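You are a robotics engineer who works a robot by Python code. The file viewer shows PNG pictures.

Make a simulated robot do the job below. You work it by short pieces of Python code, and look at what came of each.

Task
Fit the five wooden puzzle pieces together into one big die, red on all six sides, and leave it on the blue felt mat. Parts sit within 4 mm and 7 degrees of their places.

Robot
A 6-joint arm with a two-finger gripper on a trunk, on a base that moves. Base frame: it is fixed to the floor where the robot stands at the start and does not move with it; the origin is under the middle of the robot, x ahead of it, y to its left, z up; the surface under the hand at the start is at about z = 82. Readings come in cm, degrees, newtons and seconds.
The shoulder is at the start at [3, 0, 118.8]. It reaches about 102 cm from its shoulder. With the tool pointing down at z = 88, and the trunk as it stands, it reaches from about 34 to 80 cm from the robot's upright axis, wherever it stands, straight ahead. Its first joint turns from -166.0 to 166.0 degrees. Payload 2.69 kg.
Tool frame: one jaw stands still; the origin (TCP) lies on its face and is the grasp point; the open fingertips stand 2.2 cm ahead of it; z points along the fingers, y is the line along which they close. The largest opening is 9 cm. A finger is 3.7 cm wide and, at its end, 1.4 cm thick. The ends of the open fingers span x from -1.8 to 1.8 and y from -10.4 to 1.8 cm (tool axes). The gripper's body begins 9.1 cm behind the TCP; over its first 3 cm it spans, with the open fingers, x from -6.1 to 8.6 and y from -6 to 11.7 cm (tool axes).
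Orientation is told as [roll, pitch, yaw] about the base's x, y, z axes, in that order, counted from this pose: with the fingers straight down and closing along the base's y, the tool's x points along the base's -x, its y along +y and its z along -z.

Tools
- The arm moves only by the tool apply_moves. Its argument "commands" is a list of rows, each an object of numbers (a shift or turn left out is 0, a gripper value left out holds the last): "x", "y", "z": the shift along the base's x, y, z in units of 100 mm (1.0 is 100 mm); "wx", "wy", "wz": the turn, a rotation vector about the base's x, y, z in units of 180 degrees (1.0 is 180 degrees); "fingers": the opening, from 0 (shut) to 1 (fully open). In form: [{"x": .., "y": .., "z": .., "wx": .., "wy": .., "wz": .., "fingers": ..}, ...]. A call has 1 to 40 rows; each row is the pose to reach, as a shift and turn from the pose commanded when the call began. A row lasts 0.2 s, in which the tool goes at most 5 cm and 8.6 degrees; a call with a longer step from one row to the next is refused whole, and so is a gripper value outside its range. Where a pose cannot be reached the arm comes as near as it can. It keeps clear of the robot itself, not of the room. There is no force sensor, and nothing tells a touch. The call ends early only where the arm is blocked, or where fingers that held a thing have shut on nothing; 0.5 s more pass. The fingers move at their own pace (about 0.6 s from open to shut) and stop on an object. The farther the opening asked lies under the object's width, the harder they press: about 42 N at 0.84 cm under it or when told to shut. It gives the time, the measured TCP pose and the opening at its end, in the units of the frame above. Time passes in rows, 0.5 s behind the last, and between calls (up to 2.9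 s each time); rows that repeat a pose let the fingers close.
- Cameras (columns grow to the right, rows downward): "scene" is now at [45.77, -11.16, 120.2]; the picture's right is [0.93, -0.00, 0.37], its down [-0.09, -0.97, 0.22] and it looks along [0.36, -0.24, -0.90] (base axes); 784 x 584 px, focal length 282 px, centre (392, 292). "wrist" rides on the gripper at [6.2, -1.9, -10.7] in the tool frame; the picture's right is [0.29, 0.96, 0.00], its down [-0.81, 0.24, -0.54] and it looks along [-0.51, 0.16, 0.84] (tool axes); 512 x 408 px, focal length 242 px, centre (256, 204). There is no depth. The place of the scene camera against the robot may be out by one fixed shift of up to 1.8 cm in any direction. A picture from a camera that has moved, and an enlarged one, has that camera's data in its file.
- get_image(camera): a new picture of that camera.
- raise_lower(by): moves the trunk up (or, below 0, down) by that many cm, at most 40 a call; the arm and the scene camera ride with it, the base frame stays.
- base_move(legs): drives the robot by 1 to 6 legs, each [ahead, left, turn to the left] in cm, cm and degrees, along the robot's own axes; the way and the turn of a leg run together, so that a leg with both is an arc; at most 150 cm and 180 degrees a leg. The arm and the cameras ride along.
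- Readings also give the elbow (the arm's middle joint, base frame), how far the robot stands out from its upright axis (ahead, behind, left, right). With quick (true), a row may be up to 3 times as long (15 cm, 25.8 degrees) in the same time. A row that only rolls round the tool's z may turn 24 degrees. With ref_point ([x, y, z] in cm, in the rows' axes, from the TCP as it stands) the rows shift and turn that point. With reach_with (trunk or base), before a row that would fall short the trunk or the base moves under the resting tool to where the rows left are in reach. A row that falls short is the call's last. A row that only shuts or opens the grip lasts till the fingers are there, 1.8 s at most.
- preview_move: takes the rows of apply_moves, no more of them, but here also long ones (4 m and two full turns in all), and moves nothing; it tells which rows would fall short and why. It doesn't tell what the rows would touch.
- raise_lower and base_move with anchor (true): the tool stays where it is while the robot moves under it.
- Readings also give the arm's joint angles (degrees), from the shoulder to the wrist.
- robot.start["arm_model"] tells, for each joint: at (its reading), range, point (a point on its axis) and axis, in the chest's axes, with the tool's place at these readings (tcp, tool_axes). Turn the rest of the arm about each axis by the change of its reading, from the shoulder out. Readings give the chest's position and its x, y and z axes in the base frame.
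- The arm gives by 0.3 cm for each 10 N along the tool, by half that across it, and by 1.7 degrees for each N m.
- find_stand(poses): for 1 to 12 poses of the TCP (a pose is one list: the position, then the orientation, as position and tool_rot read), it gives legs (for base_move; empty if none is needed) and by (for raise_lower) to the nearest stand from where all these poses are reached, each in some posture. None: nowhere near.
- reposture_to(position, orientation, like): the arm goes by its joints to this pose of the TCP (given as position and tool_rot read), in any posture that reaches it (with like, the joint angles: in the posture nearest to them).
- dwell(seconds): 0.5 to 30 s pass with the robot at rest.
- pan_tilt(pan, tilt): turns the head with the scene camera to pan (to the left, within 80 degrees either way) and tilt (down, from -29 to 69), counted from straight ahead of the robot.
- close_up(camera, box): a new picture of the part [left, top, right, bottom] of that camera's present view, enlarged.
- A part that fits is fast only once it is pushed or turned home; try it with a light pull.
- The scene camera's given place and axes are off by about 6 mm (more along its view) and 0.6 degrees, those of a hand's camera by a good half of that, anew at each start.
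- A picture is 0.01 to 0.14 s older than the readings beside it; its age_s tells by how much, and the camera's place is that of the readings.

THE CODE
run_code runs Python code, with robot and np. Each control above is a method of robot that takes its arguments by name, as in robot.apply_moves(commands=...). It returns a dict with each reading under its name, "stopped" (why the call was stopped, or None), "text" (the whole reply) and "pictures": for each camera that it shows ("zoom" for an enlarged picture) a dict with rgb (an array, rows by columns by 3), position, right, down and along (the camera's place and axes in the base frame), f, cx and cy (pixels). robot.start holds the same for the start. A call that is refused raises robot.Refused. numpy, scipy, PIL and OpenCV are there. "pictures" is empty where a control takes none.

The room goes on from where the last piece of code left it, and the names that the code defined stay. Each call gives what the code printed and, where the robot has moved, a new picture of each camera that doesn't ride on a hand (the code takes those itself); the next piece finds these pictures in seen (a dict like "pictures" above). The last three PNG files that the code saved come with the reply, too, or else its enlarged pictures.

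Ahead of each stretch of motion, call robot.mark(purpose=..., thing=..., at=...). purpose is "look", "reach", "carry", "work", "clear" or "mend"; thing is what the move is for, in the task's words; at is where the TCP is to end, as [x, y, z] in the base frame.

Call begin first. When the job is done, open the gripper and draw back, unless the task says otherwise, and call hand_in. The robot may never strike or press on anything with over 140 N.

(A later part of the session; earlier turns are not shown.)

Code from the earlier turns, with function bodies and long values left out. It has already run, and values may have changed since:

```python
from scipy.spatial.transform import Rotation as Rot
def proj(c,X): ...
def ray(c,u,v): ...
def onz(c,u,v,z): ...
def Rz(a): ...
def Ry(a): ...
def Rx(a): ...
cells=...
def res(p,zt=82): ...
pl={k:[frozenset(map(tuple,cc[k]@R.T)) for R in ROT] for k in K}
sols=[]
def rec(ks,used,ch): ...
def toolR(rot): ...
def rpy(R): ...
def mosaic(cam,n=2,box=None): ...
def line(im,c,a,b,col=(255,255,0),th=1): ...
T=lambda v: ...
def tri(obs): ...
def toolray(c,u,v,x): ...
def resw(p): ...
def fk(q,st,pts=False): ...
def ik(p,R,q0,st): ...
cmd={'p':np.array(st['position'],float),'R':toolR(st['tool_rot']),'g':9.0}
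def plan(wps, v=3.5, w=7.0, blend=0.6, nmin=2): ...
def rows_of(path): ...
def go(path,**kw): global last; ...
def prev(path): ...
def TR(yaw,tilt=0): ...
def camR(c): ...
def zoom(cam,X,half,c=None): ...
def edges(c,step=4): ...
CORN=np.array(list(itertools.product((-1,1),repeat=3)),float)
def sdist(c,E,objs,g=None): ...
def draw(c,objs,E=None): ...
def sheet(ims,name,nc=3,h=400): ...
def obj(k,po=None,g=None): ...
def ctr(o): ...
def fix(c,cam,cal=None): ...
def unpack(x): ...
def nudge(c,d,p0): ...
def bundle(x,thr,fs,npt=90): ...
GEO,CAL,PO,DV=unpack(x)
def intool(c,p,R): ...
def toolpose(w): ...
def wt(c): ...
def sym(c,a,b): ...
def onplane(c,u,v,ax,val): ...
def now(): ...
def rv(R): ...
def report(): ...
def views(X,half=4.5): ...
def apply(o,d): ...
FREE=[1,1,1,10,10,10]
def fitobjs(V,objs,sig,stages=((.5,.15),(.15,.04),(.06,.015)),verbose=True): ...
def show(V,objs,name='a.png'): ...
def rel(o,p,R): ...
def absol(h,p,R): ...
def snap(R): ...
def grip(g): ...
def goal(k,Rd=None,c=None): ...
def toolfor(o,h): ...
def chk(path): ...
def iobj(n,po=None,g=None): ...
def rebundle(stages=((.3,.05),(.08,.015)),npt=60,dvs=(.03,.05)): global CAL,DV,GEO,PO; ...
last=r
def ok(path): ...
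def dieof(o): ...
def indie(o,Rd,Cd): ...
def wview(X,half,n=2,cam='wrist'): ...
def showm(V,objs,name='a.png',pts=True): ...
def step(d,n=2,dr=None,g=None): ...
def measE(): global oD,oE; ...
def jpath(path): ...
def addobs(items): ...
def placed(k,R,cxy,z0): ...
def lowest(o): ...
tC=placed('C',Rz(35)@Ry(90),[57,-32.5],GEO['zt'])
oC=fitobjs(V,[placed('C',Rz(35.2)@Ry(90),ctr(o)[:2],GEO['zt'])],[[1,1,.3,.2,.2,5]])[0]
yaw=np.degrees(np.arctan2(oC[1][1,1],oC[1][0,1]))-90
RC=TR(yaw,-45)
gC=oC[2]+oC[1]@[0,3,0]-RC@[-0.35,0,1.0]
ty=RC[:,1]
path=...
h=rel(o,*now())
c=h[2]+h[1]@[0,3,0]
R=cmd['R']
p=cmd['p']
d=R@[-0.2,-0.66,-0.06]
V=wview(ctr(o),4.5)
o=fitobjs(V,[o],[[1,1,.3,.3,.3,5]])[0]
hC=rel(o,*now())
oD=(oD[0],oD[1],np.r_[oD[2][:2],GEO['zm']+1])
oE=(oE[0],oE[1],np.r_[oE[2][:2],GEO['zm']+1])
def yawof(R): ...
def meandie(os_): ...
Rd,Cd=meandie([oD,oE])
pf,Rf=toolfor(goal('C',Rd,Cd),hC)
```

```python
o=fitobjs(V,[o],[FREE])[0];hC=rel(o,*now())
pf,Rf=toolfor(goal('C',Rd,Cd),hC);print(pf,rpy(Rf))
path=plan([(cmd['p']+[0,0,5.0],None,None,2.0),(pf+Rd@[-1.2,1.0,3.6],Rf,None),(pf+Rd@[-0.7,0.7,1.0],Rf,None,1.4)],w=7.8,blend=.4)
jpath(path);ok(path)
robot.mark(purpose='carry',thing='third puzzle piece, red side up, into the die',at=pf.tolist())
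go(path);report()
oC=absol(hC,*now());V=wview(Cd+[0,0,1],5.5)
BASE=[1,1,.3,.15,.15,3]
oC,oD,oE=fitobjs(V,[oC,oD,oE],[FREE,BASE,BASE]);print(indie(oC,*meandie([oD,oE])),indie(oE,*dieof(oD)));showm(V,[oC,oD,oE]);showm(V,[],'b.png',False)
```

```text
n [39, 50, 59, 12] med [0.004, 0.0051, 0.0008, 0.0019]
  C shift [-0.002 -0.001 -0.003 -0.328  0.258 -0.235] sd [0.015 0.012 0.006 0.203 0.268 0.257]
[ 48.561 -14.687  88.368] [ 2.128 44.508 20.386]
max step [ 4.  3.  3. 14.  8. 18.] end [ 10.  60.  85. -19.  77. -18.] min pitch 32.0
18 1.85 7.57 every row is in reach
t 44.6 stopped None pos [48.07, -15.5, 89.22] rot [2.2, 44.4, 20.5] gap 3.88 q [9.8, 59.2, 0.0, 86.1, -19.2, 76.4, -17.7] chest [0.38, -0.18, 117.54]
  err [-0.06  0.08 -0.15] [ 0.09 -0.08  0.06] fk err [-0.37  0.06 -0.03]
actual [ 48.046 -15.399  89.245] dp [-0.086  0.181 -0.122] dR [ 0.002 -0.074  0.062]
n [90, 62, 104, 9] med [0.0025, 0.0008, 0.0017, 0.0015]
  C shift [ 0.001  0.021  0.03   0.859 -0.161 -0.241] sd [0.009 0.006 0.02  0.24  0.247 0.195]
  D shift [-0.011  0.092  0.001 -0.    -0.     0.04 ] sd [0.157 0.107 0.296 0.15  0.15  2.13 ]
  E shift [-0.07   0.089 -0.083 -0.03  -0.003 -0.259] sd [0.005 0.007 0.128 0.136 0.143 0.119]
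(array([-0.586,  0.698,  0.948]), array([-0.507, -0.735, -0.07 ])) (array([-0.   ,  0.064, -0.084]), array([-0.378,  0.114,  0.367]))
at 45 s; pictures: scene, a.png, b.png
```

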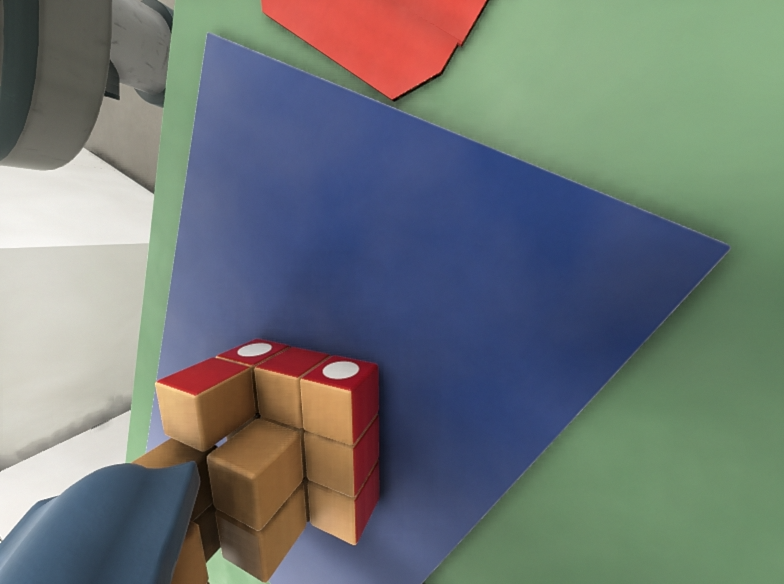

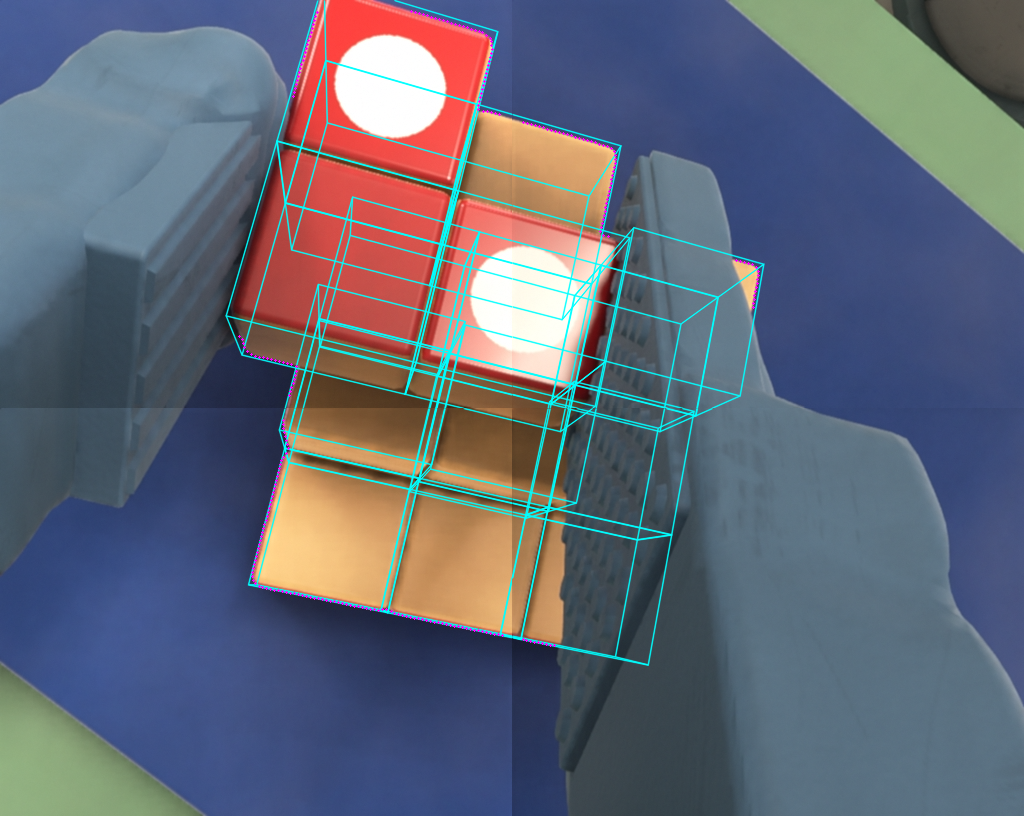

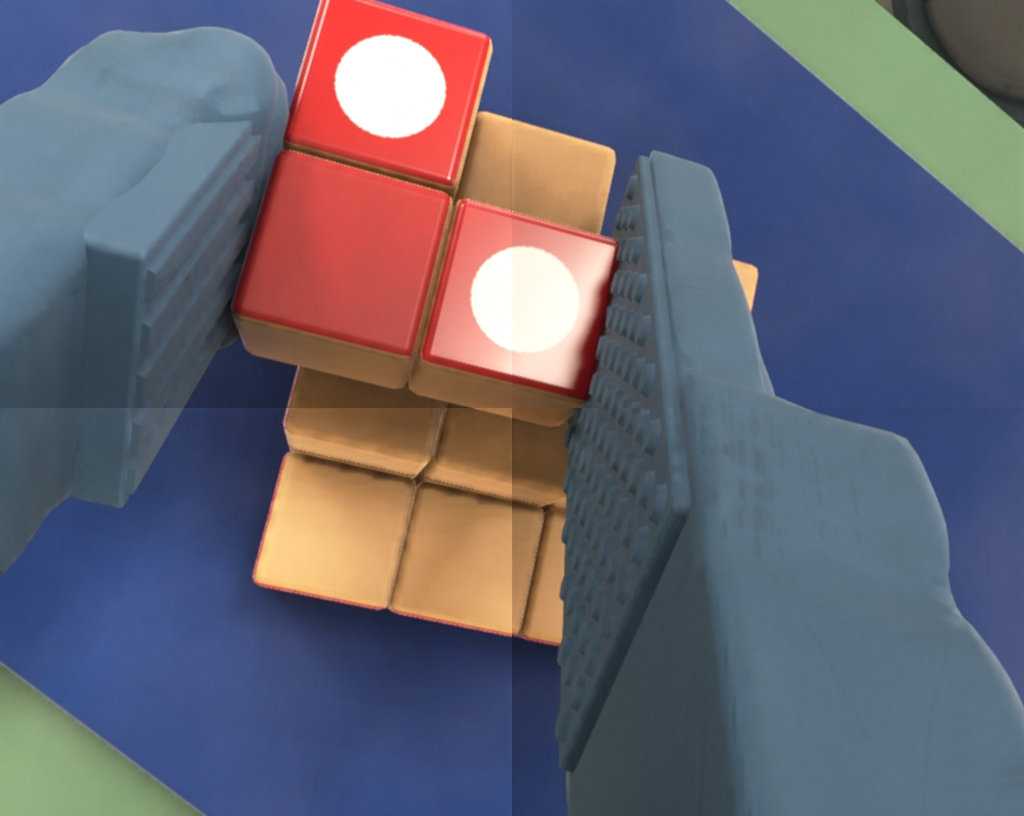

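```python
def group(ks,Rd,Cd):
    cells[ks]=[tuple(int(v) for v in c) for k in ks for c in pl[k][sols[0][k]]];return (ks,Rd,np.array(Cd))
hC=rel(oC,*now());G=group('DE',Rd,Cd)
def meas(h,half=6,sig=(.2,.2,.2,1,1,1)):
    global G,V
    o=absol(h,*now());V=wview((G[2]+ctr(o))/2,half)
    G=(G[0],Rz(yawof(G[1])),np.r_[G[2][:2],GEO['zm']+3])
    o,G=fitobjs(V,[o,G],[sig,[1,1,.1,.12,.12,3]]);d=indie(o,G[1],G[2]);print('rel',d,'base',G[2],yawof(G[1]));showm(V,[o,G]);return o,d
oC,(d,dr)=meas(hC)
def movepiece(o,offs,dr=None,g=None):
    # offs: shifts of the piece in die axes; dr: turn of the piece about its centre, done by the first rows
    p0,R0_=now();c=ctr(o);path=[];n=len(offs)
    for i,dd in enumerate(offs):
        M=np.eye(3) if dr is None else Rot.from_rotvec(G[1]@np.array(dr)*min(1,(i+1)/max(1,n-1)),degrees=True).as_matrix()
        path.append((cmd['p']+(M@(p0-c)+c-p0)+G[1]@np.array(dd),M@cmd['R'],cmd['g'] if g is None else g))
    return go(path)
t=np.array([-0.2,0.2,0.22])-d
movepiece(oC,[t*[.2,.2,.35],t*[.65,.65,.8],t],-dr*0.8)
oC,(d,dr)=meas(hC)
```

```text
n [57, 83, 110, 17] med [0.0017, 0.0014, 0.0021, 0.0034]
  C shift [ 0.001  0.001  0.003 -0.017  0.009  0.02 ] sd [0.009 0.006 0.02  0.247 0.25  0.199]
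  DE shift [-0.068  0.082  0.02  -0.019  0.011  0.003] sd [0.004 0.004 0.031 0.11  0.116 0.12 ]
rel (array([-0.584,  0.673,  0.893]), array([-0.511, -0.735, -0.162])) base [ 48.463 -15.609  85.297] 109.33092802302933
t 45.6 stopped None pos [48.43, -15.0, 88.8] rot [1.3, 45.1, 19.8] gap 3.82 q [9.1, 60.3, 0.0, 84.7, -19.3, 77.4, -16.8] chest [0.4, -0.05, 117.61]
  err [-0.02  0.03  0.13] [-0.07  0.16 -0.13] fk err [-0.21  0.08  0.4 ]
n [56, 86, 103, 19] med [0.0015, 0.0021, 0.0026, 0.0033]
  C shift [-0.001  0.     0.     0.021  0.011  0.002] sd [0.011 0.007 0.022 0.273 0.32  0.255]
  DE shift [-0.006  0.073  0.151 -0.031  0.02  -0.346] sd [0.005 0.004 0.029 0.114 0.112 0.113]
rel (array([-0.32 ,  0.303,  0.457]), array([ 0.239, -0.213,  0.135])) base [ 48.457 -15.536  85.429] 108.98488542475636
at 46 s; pictures: scene, a.png
```

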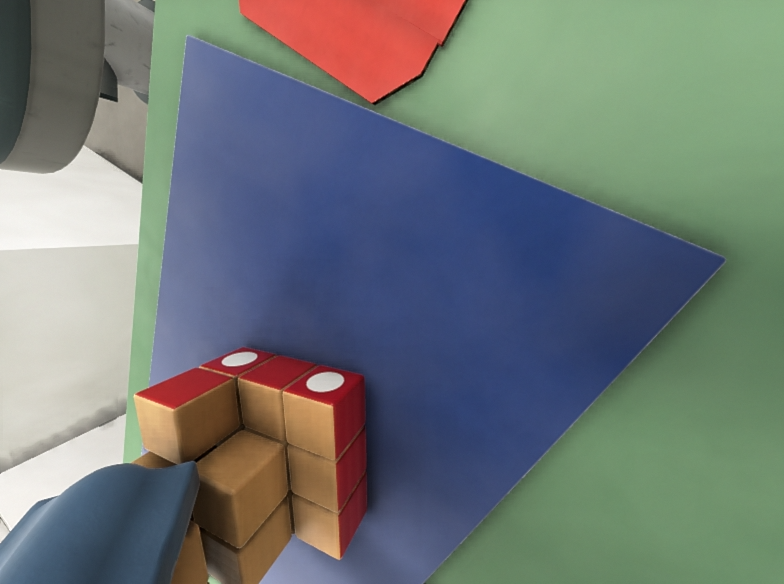

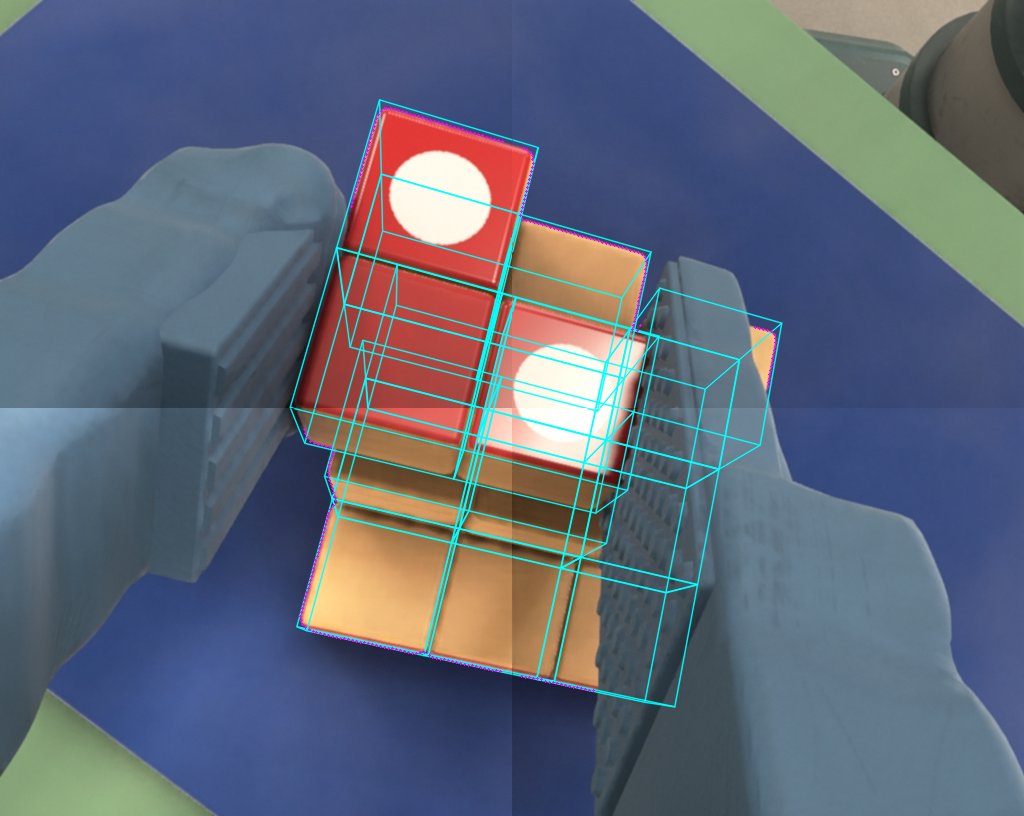

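```python
movepiece(oC,[[0.15,-0.15,-0.2],[0.36,-0.35,-0.3],[0.36,-0.35,-0.45]])
oC,(d,dr)=meas(hC)
```

```text
t 46.5 stopped None pos [48.65, -14.53, 88.91] rot [1.1, 45.5, 19.6] gap 3.82 q [8.5, 60.8, 0.0, 83.9, -19.1, 78.1, -16.4] chest [0.34, -0.11, 117.6]
  err [-0.02  0.05  0.7 ] [-0.33  0.49 -0.19] fk err [-0.15  0.07  0.79]
n [54, 76, 97, 20] med [0.0015, 0.0026, 0.0034, 0.008]
  C shift [-0.005 -0.002 -0.008  0.079  0.014 -0.051] sd [0.015 0.011 0.031 0.314 0.336 0.315]
  DE shift [ 0.075  0.124  0.406 -0.055  0.013  0.131] sd [0.005 0.004 0.03  0.118 0.113 0.116]
rel (array([-0.109,  0.06 ,  0.154]), array([ 0.597, -0.179, -0.06 ])) base [ 48.533 -15.41   85.683] 109.11546885877516
at 47 s; pictures: scene, a.png
```

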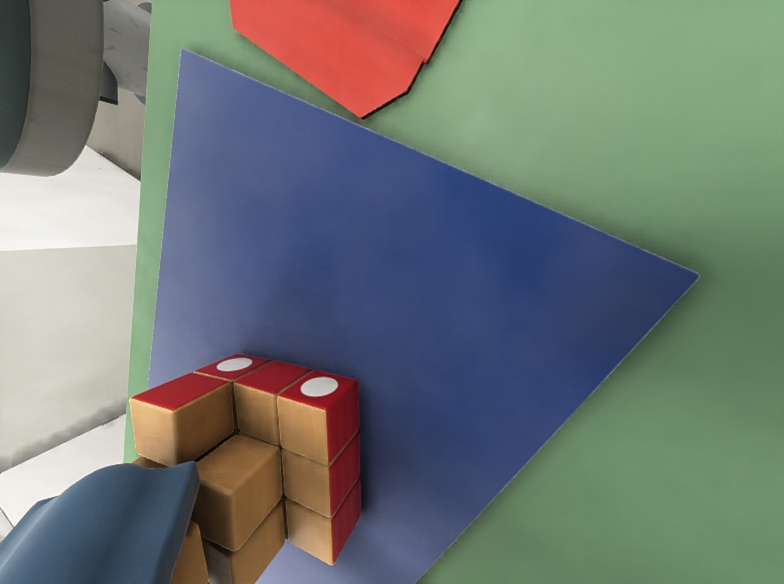

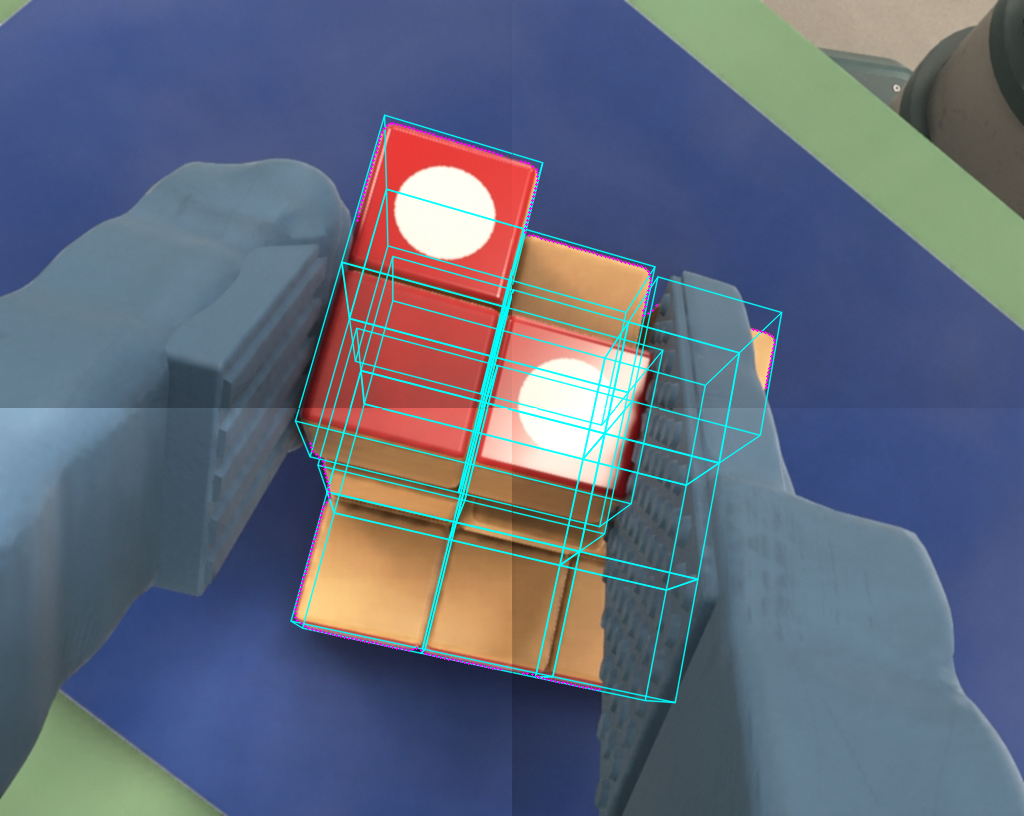

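```python
print(last['text']);report()
VS=wview(Cd+[0,0,-.5],5,2,'scene');showm(VS,[],'a.png',False)
V=wview(Cd+[0,0,1],5.5);showm(V,[],'b.png',False)
r_=fitobjs(VS,[absol(hC,*now()),goal('D',Rd,Cd),goal('E',Rd,Cd)],[[.1,.1,.1,.3,.3,.3],FREE,FREE]);showm(VS,r_,'c.png')
for o in r_:print(o[0],indie(o,Rd,Cd))
```

```text
t: 46.5
position: [48.65, -14.53, 88.91]
tool_rot: [1.1, 45.5, 19.6]
finger_gap: 3.82
joint angles: [8.5, 60.8, 0.0, 83.9, -19.1, 78.1, -16.4]
elbow: [40.02, -5.72, 134.1]
joints allow a turn about the tool's z of: [180.0, -150.0]
trunk travel left (down, up): [-24.5, 29.5]
robot x, y, heading: [-0.42, -0.31, -0.2]
stands out: [70.7, 27.0, 27.0, 27.0]
chest position: [0.34, -0.11, 117.6]
chest axes: [[1.0, -0.0001, -0.0022], [0.0001, 1.0, 0.0006], [0.0022, -0.0006, 1.0]]
head pan, tilt: [-21.7, 13.9]
actual [ 48.568 -14.508  88.854] dp [-0.098  0.073  0.639] dR [-0.33   0.594 -0.109]
n [57, 163, 27, 44] med [0.0014, 0.0016, 0.0008, 0.0017]
  C shift [ 0.097 -0.07  -0.001 -0.005 -0.007  0.009] sd [0.059 0.081 0.1   0.3   0.3   0.3  ]
  D shift [ 0.192  0.308  0.15  -5.179  2.481  0.313] sd [0.059 0.05  0.036 0.664 1.062 1.108]
  E shift [ 0.137  0.212  0.006 -1.163 -0.211 -0.127] sd [0.016 0.035 0.042 0.278 0.421 0.23 ]
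C (array([ 0.062, -0.105,  0.565]), array([ 0.635, -0.045, -0.214]))
D (array([ 0.227, -0.283,  0.15 ]), array([4.055, 4.066, 0.313]))
E (array([ 0.155, -0.2  ,  0.006]), array([ 0.185,  1.167, -0.127]))
at 47 s; pictures: a.png, b.png, c.png
```

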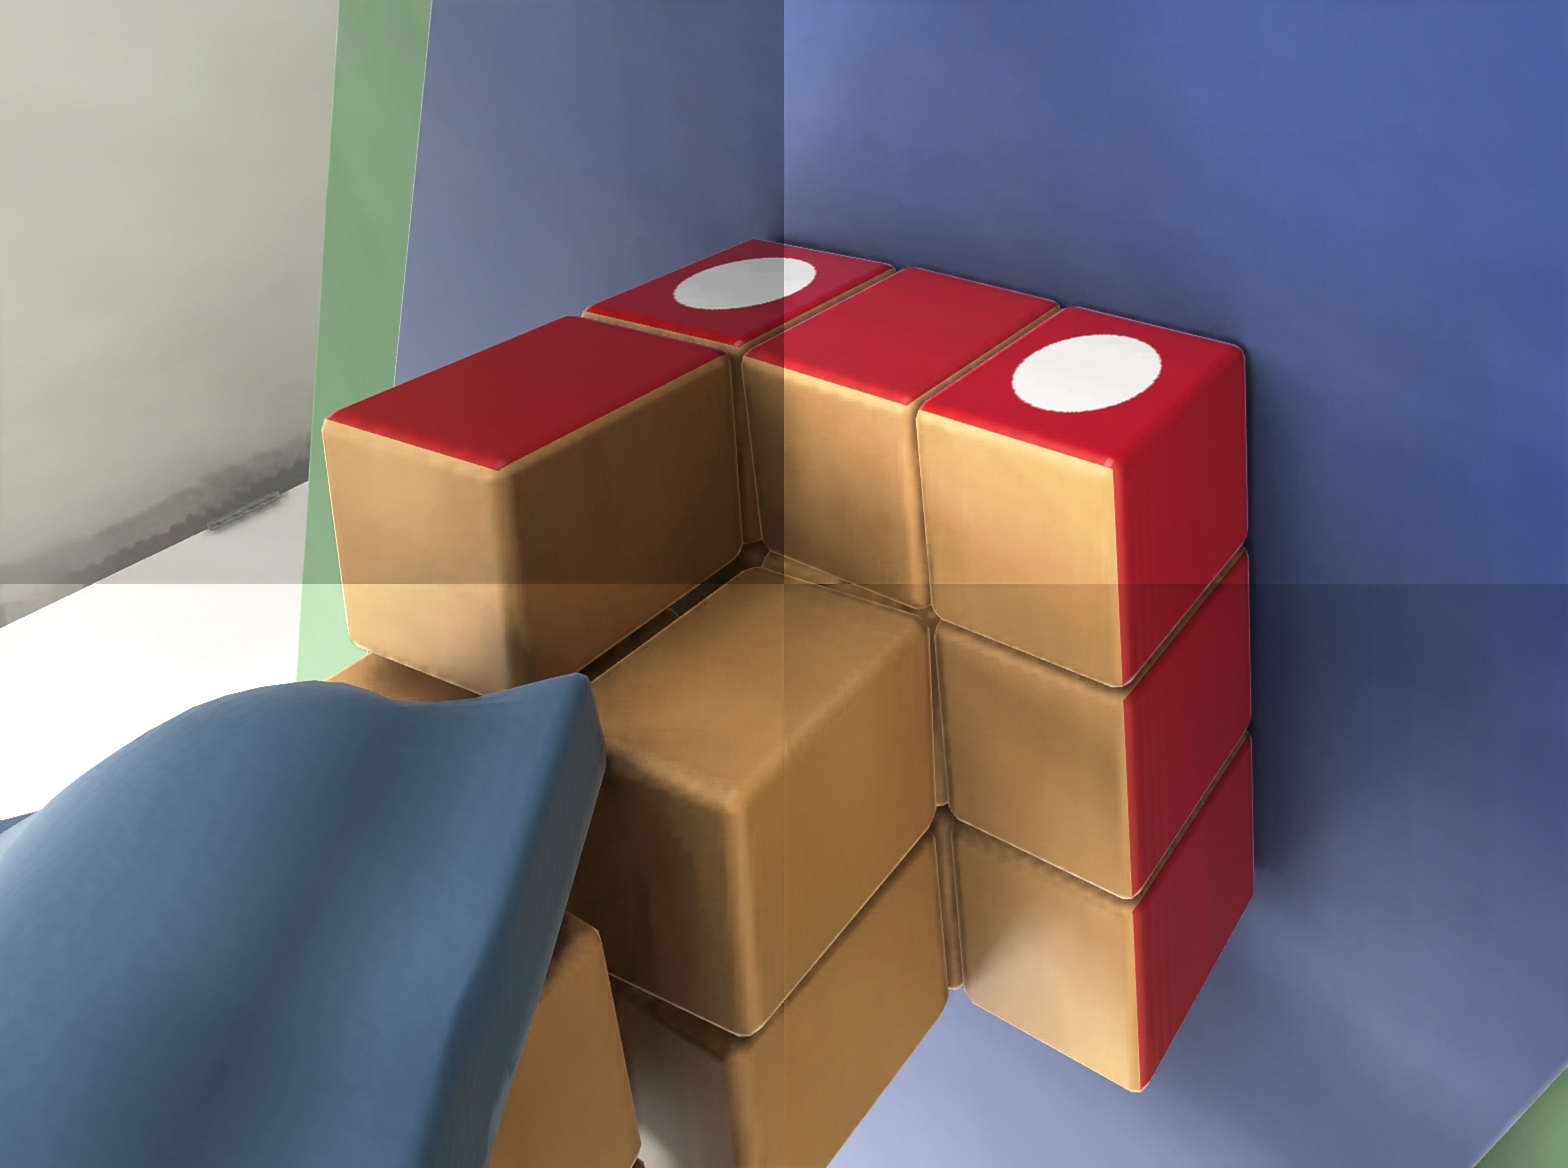

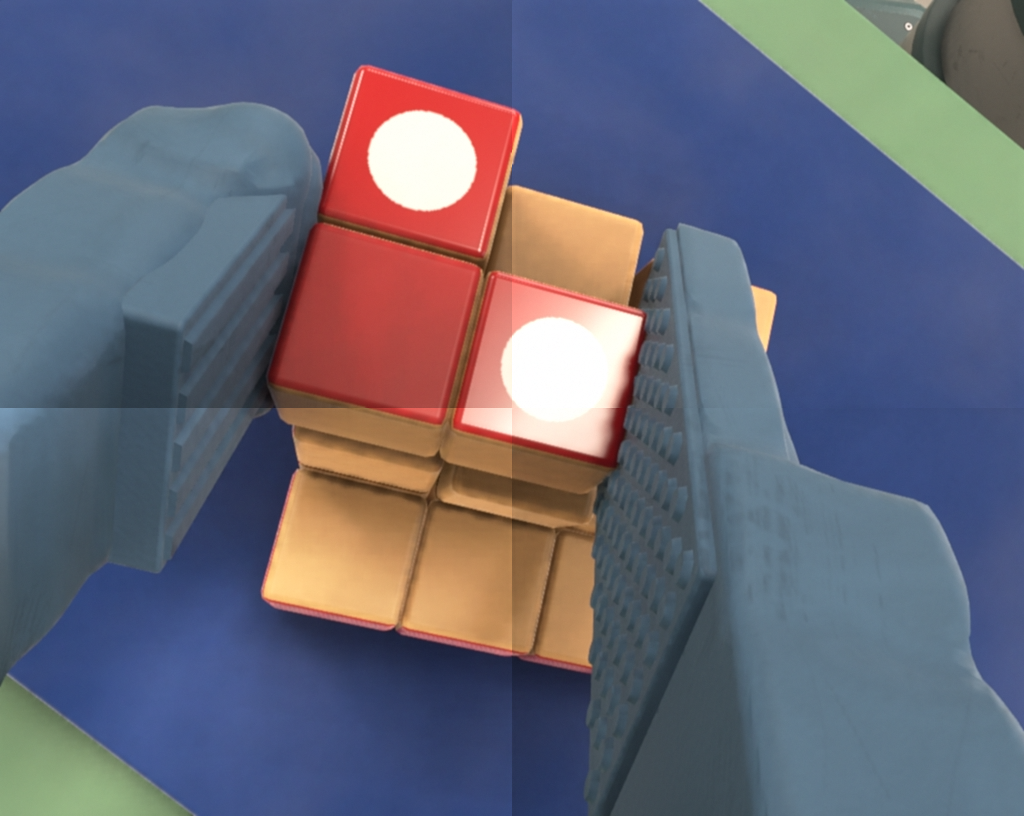

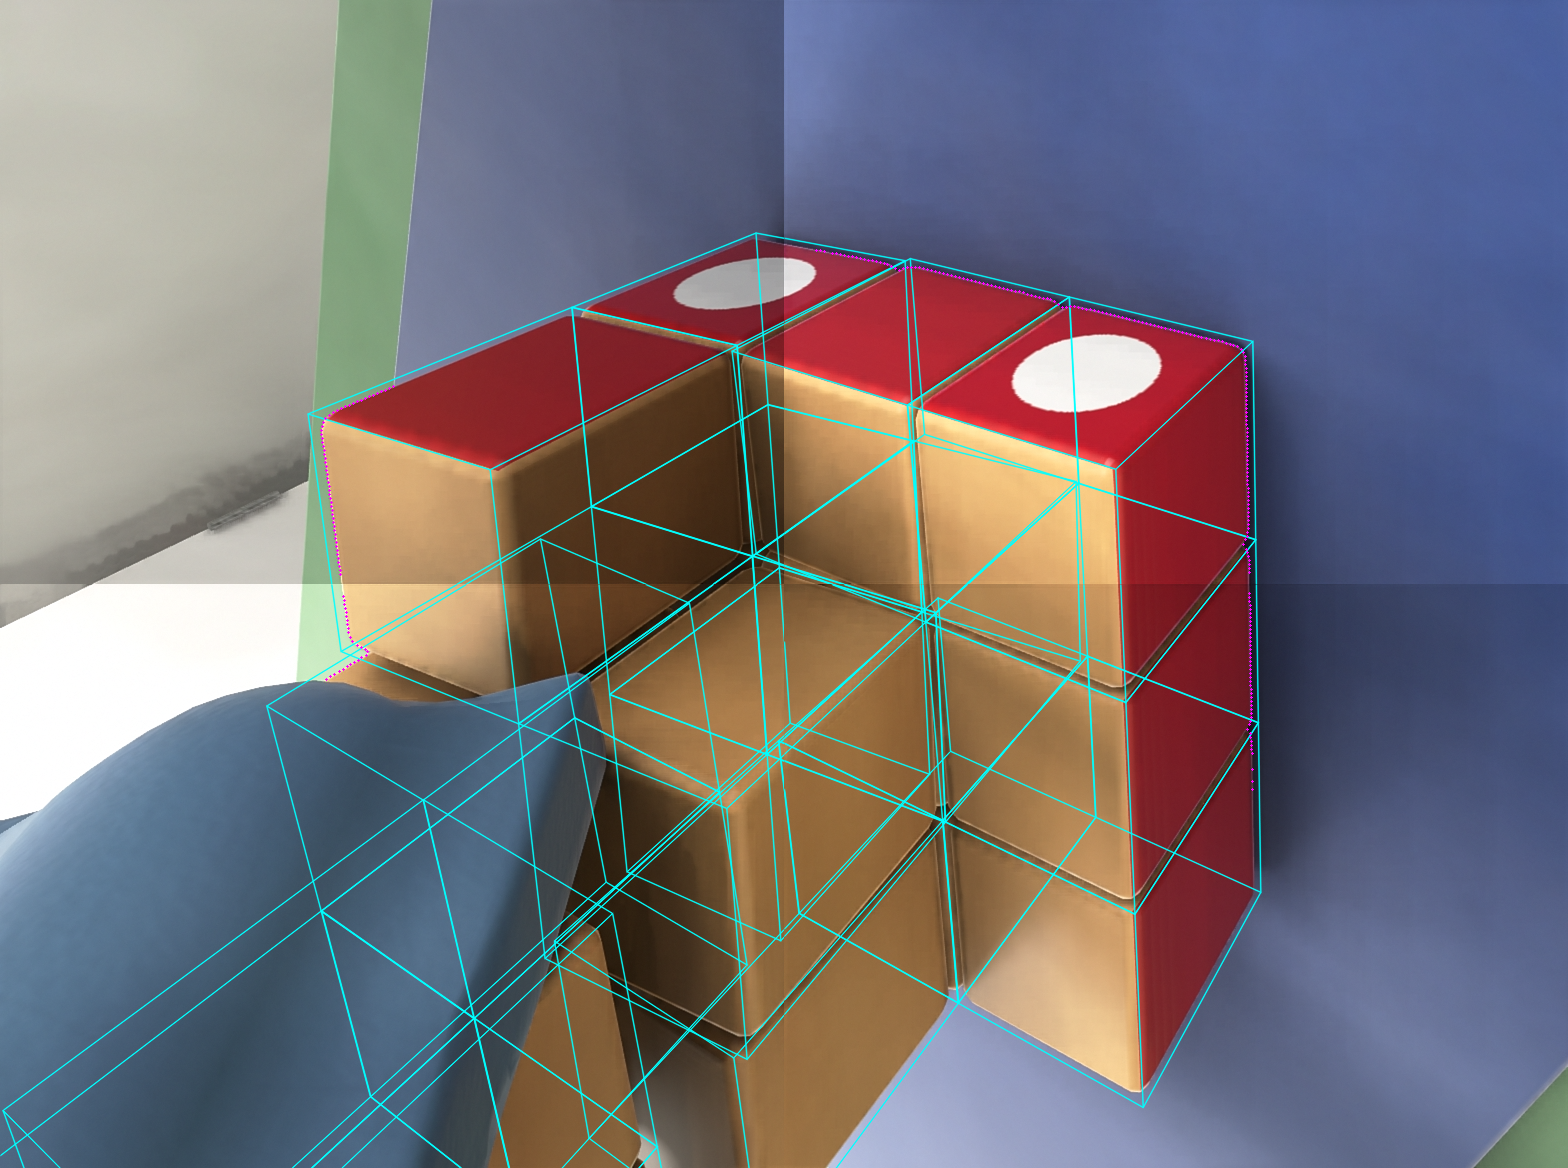

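```python
robot.mark(purpose='mend',thing='third puzzle piece: lift the fingertip off the first piece',at=(cmd['p']+Rd@[-0.2,0.2,0.85]).tolist())
G=group('DE',Rd,Cd)
movepiece(oC,[[-0.08,0.08,0.35],[-0.18,0.18,0.65],[-0.2,0.2,0.85]]);report()
def both(objs,sigs,X=None,half=5.5):
    global V,VS
    X=Cd if X is None else X
    VS=wview(X+[0,0,-.5],half-.5,2,'scene');V=wview(X+[0,0,1],half)
    a=fitobjs(VS,objs,sigs,verbose=False);b=fitobjs(V,objs,sigs,verbose=False)
    for n,r_ in(('scene',a),('wrist',b)):
        for o in r_:print(n,o[0],*indie(o,Rd,Cd))
    showm(VS,a,'a.png');showm(V,b,'b.png');return a,b
a,b=both([absol(hC,*now()),goal('D',Rd,Cd),goal('E',Rd,Cd)],[[.1,.1,.1,.5,.5,.5],[1,1,.1,2,2,3],[1,1,.1,.2,.2,3]])
```

```text
t 47.5 stopped None pos [48.6, -14.9, 89.11] rot [1.5, 45.0, 19.8] gap 3.82 q [9.0, 60.0, 0.0, 84.8, -19.1, 77.4, -16.8] chest [0.45, -0.1, 117.65]
  err [ 0.06 -0.06  0.05] [ 0.1   0.12 -0.27] fk err [-0.18 -0.02  0.23]
actual [ 48.568 -14.833  89.075] dp [0.025 0.002 0.01 ] dR [ 0.034  0.061 -0.101]
scene C [-0.117  0.019  0.785] [ 0.009 -0.263 -0.253]
scene D [ 0.1   -0.125 -0.022] [-0.078  0.028 -0.089]
scene E [ 0.121 -0.206 -0.043] [-0.007 -0.039  0.063]
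wrist C [-0.142  0.057  0.751] [-0.    -0.284 -0.299]
wrist D [ 0.035 -0.082 -0.004] [-0.129  0.204  0.304]
wrist E [ 0.084 -0.156 -0.014] [-0.012  0.022  0.117]
at 48 s; pictures: scene, a.png, b.png
```

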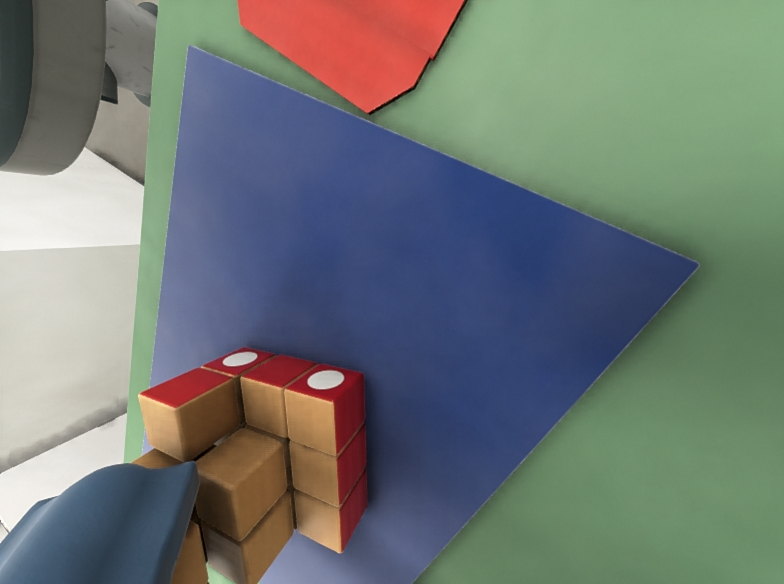

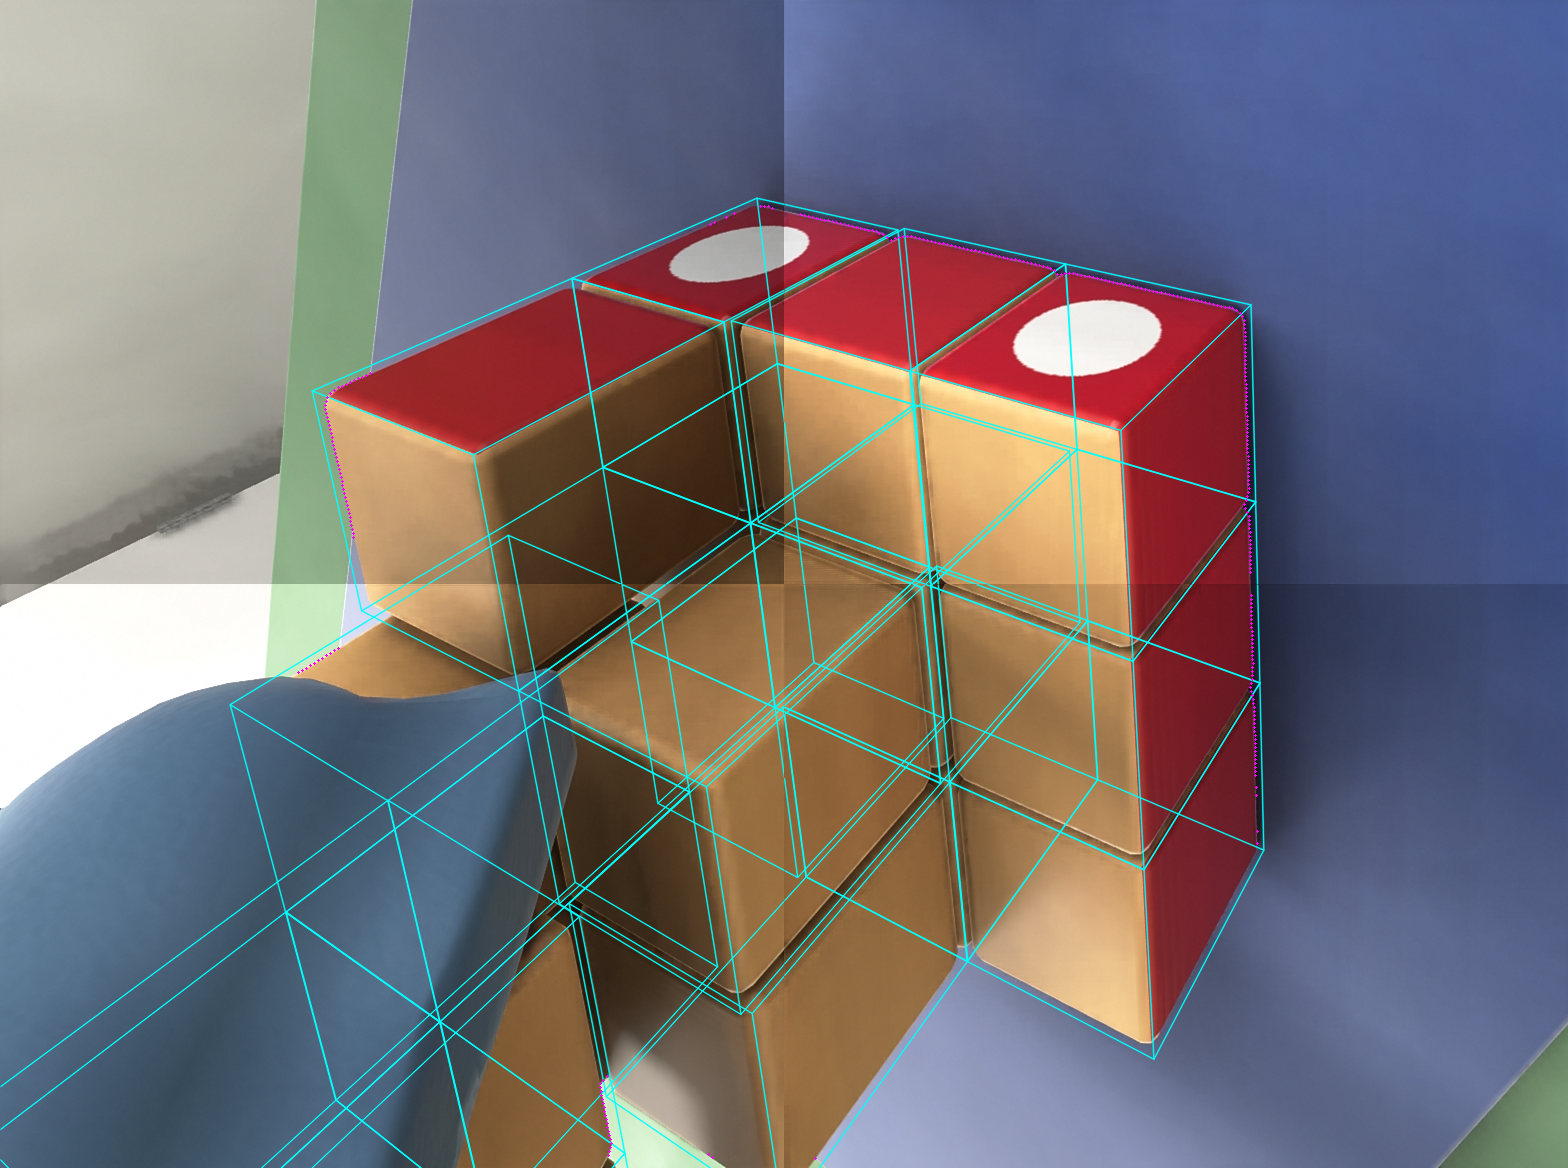

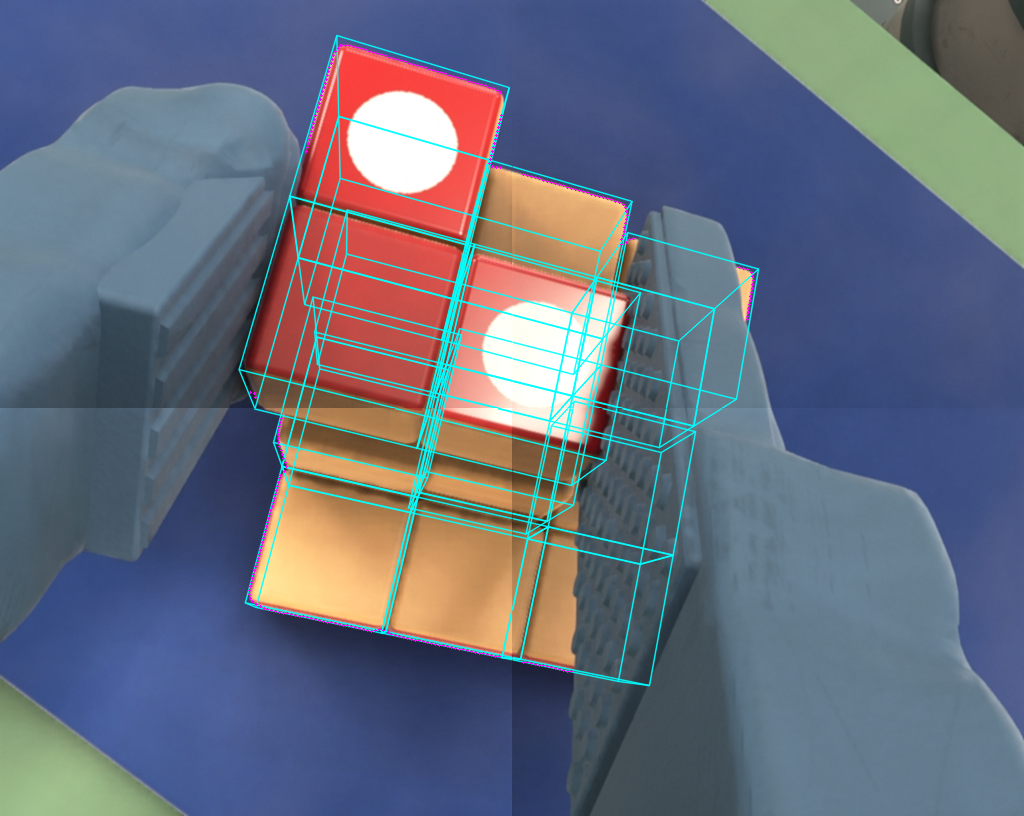

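```python
robot.mark(purpose='carry',thing='third puzzle piece into its corner of the die',at=(cmd['p']+Rd@[0.18,-0.14,-0.2]).tolist())
movepiece(b[0],[[0.12,-0.1,-0.08],[0.18,-0.14,-0.2]]);report()
a,b=both([absol(hC,*now()),b[1],b[2]],[[.1,.1,.1,.5,.5,.5],[1,1,.1,2,2,3],[1,1,.1,.2,.2,3]])
```

```text
t 48.3 stopped None pos [48.6, -14.54, 88.84] rot [1.5, 45.0, 19.8] gap 3.82 q [8.7, 60.3, 0.0, 84.6, -18.9, 77.4, -16.6] chest [0.47, -0.11, 117.66]
  err [-0.02  0.08 -0.02] [ 0.1   0.12 -0.27] fk err [-0.16  0.07  0.2 ]
actual [ 48.702 -14.527  88.769] dp [ 0.085  0.092 -0.096] dR [-0.014  0.138 -0.04 ]
scene C [ 0.129 -0.158  0.463] [ 0.11  -0.206 -0.16 ]
scene D [ 0.129 -0.19  -0.006] [-0.603  0.009  0.092]
scene E [ 0.124 -0.21  -0.039] [-0.021 -0.027  0.035]
wrist C [ 0.102 -0.18   0.47 ] [ 0.173 -0.119 -0.193]
wrist D [ 0.044 -0.196 -0.005] [-0.236  0.453 -0.064]
wrist E [ 0.098 -0.218 -0.051] [-0.024  0.038  0.19 ]
at 48 s; pictures: scene, a.png, b.png
```

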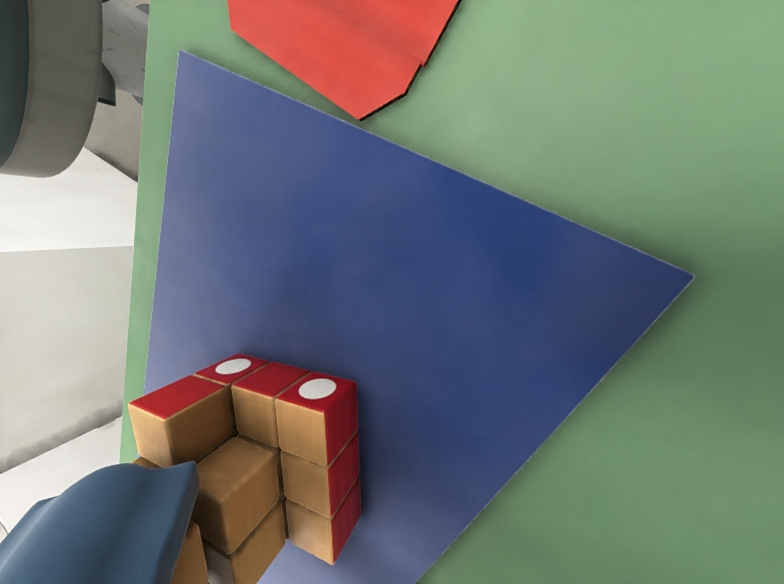

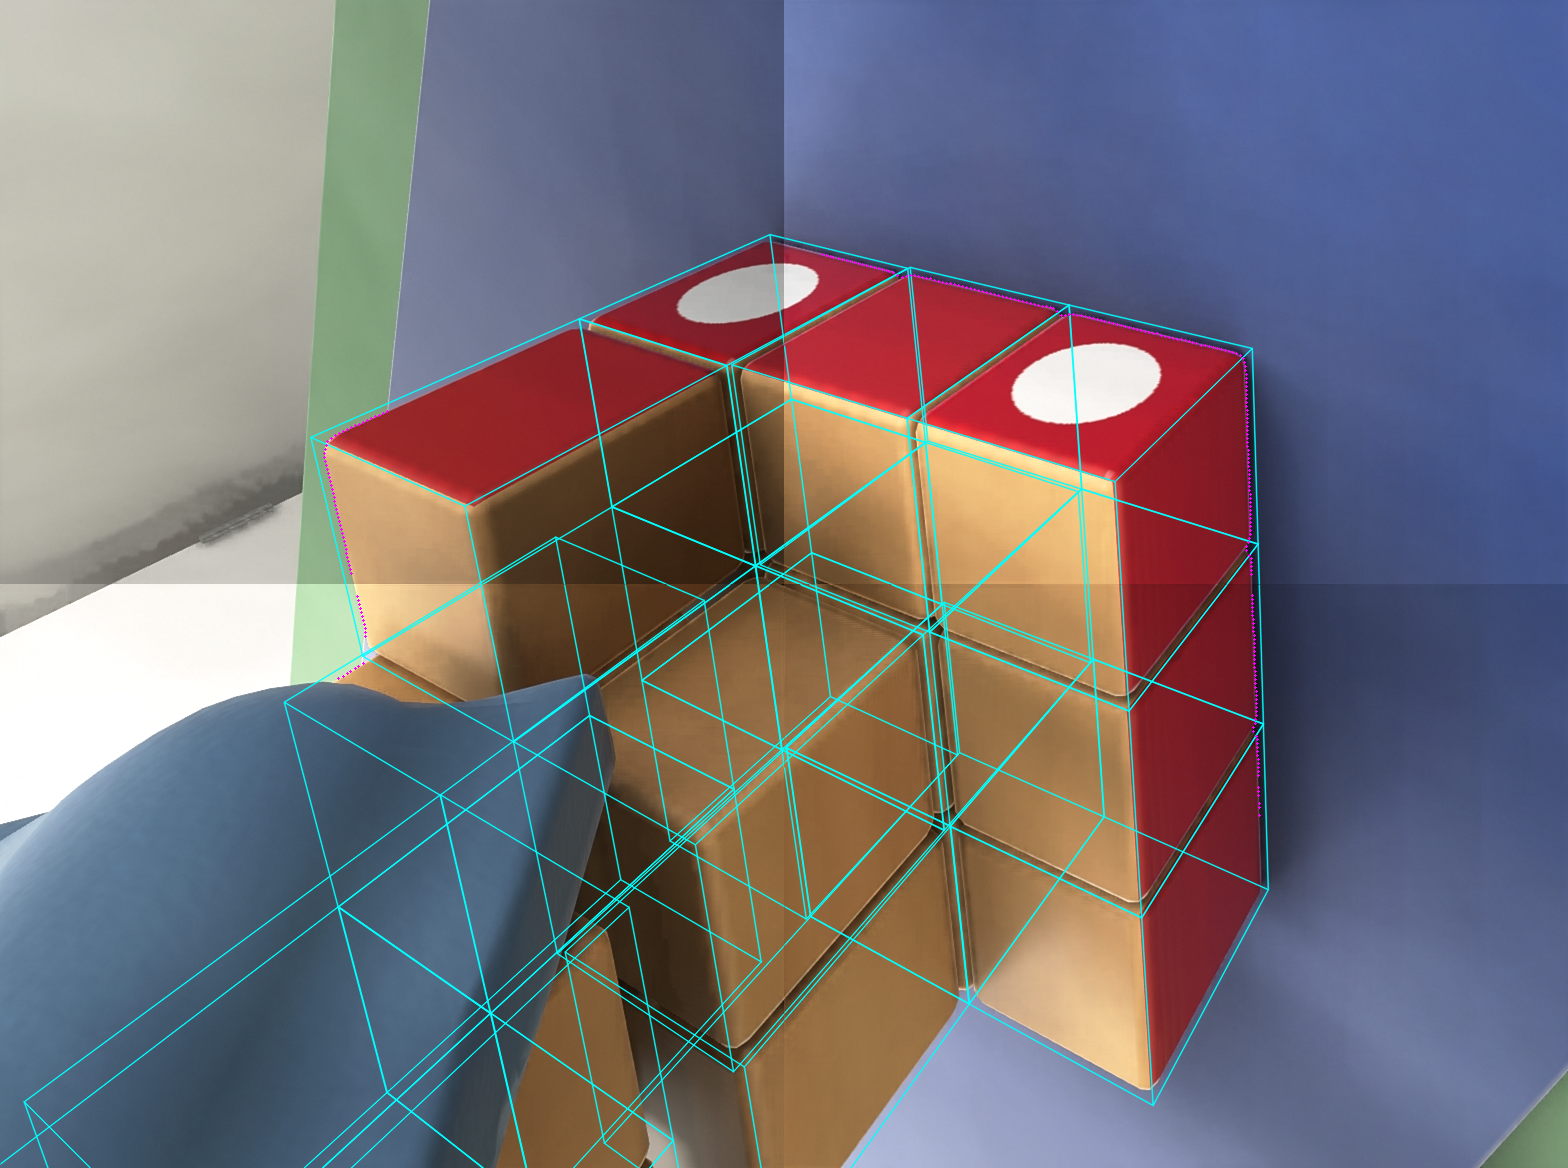

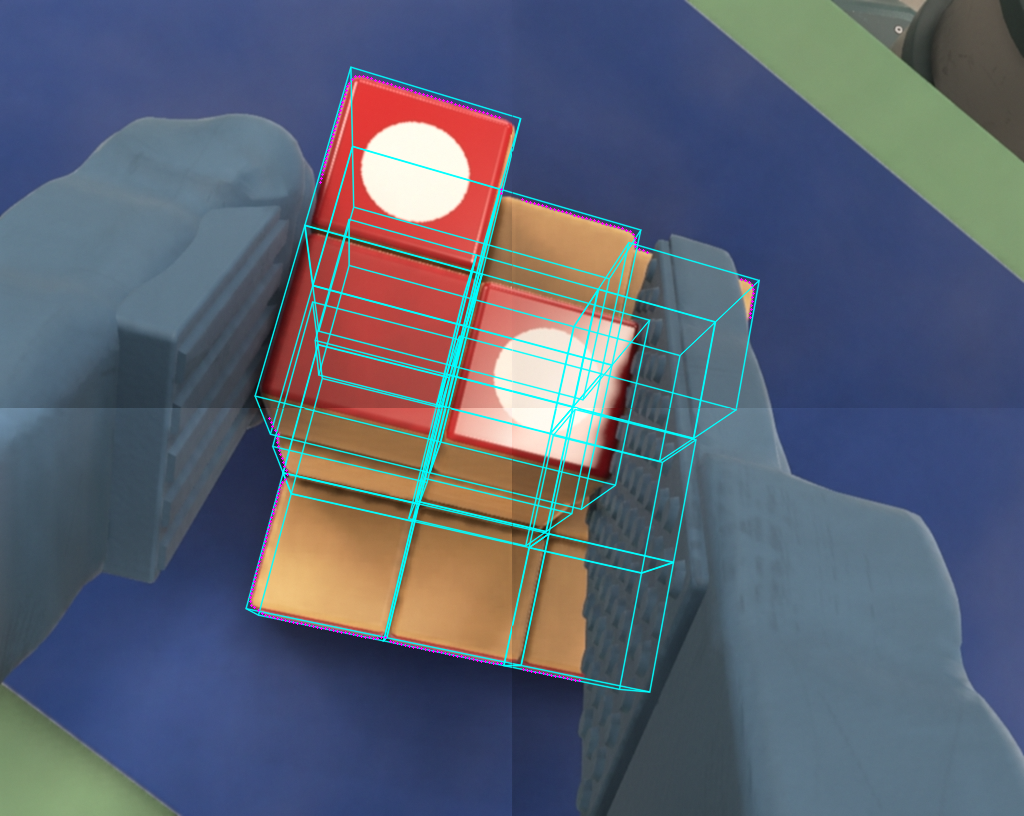

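```python
Rd,Cd=meandie([a[1],a[2]]);Cd[2]=GEO['zm']+3
robot.mark(purpose='clear',thing='third puzzle piece',at=(cmd['p']+[1,1,5]).tolist())
grip(4.3);report()
a,b=both([goal(k,Rd,Cd) for k in 'CDE'],[[.5,.5,.5,3,3,3],[1,1,.1,.5,.5,3],[1,1,.1,.2,.2,3]])
```

```text
t 49.1 stopped None pos [48.62, -14.68, 88.76] rot [1.5, 45.0, 20.0] gap 4.26 q [8.8, 60.4, 0.0, 84.5, -18.9, 77.4, -16.7] chest [0.45, -0.11, 117.66]
  err [ 0.   -0.06 -0.1 ] [ 0.1   0.12 -0.07] fk err [-0.18 -0.02  0.14]
actual [ 48.58  -14.541  88.784] dp [-0.036  0.078 -0.081] dR [ 0.038  0.201 -0.121]
scene C [0. 0. 0.] [0. 0. 0.]
scene D [-0.027  0.049 -0.026] [-0.106  0.02  -0.429]
scene E [-0.007 -0.014 -0.032] [-0.023 -0.045  0.003]
wrist C [-0.045  0.175 -0.132] [-0.14   0.26  -1.662]
wrist D [ 0.017  0.112 -0.006] [-0.018  0.036 -0.412]
wrist E [ 0.065  0.082 -0.026] [-0.001 -0.015  0.045]
at 49 s; pictures: scene, a.png, b.png
```

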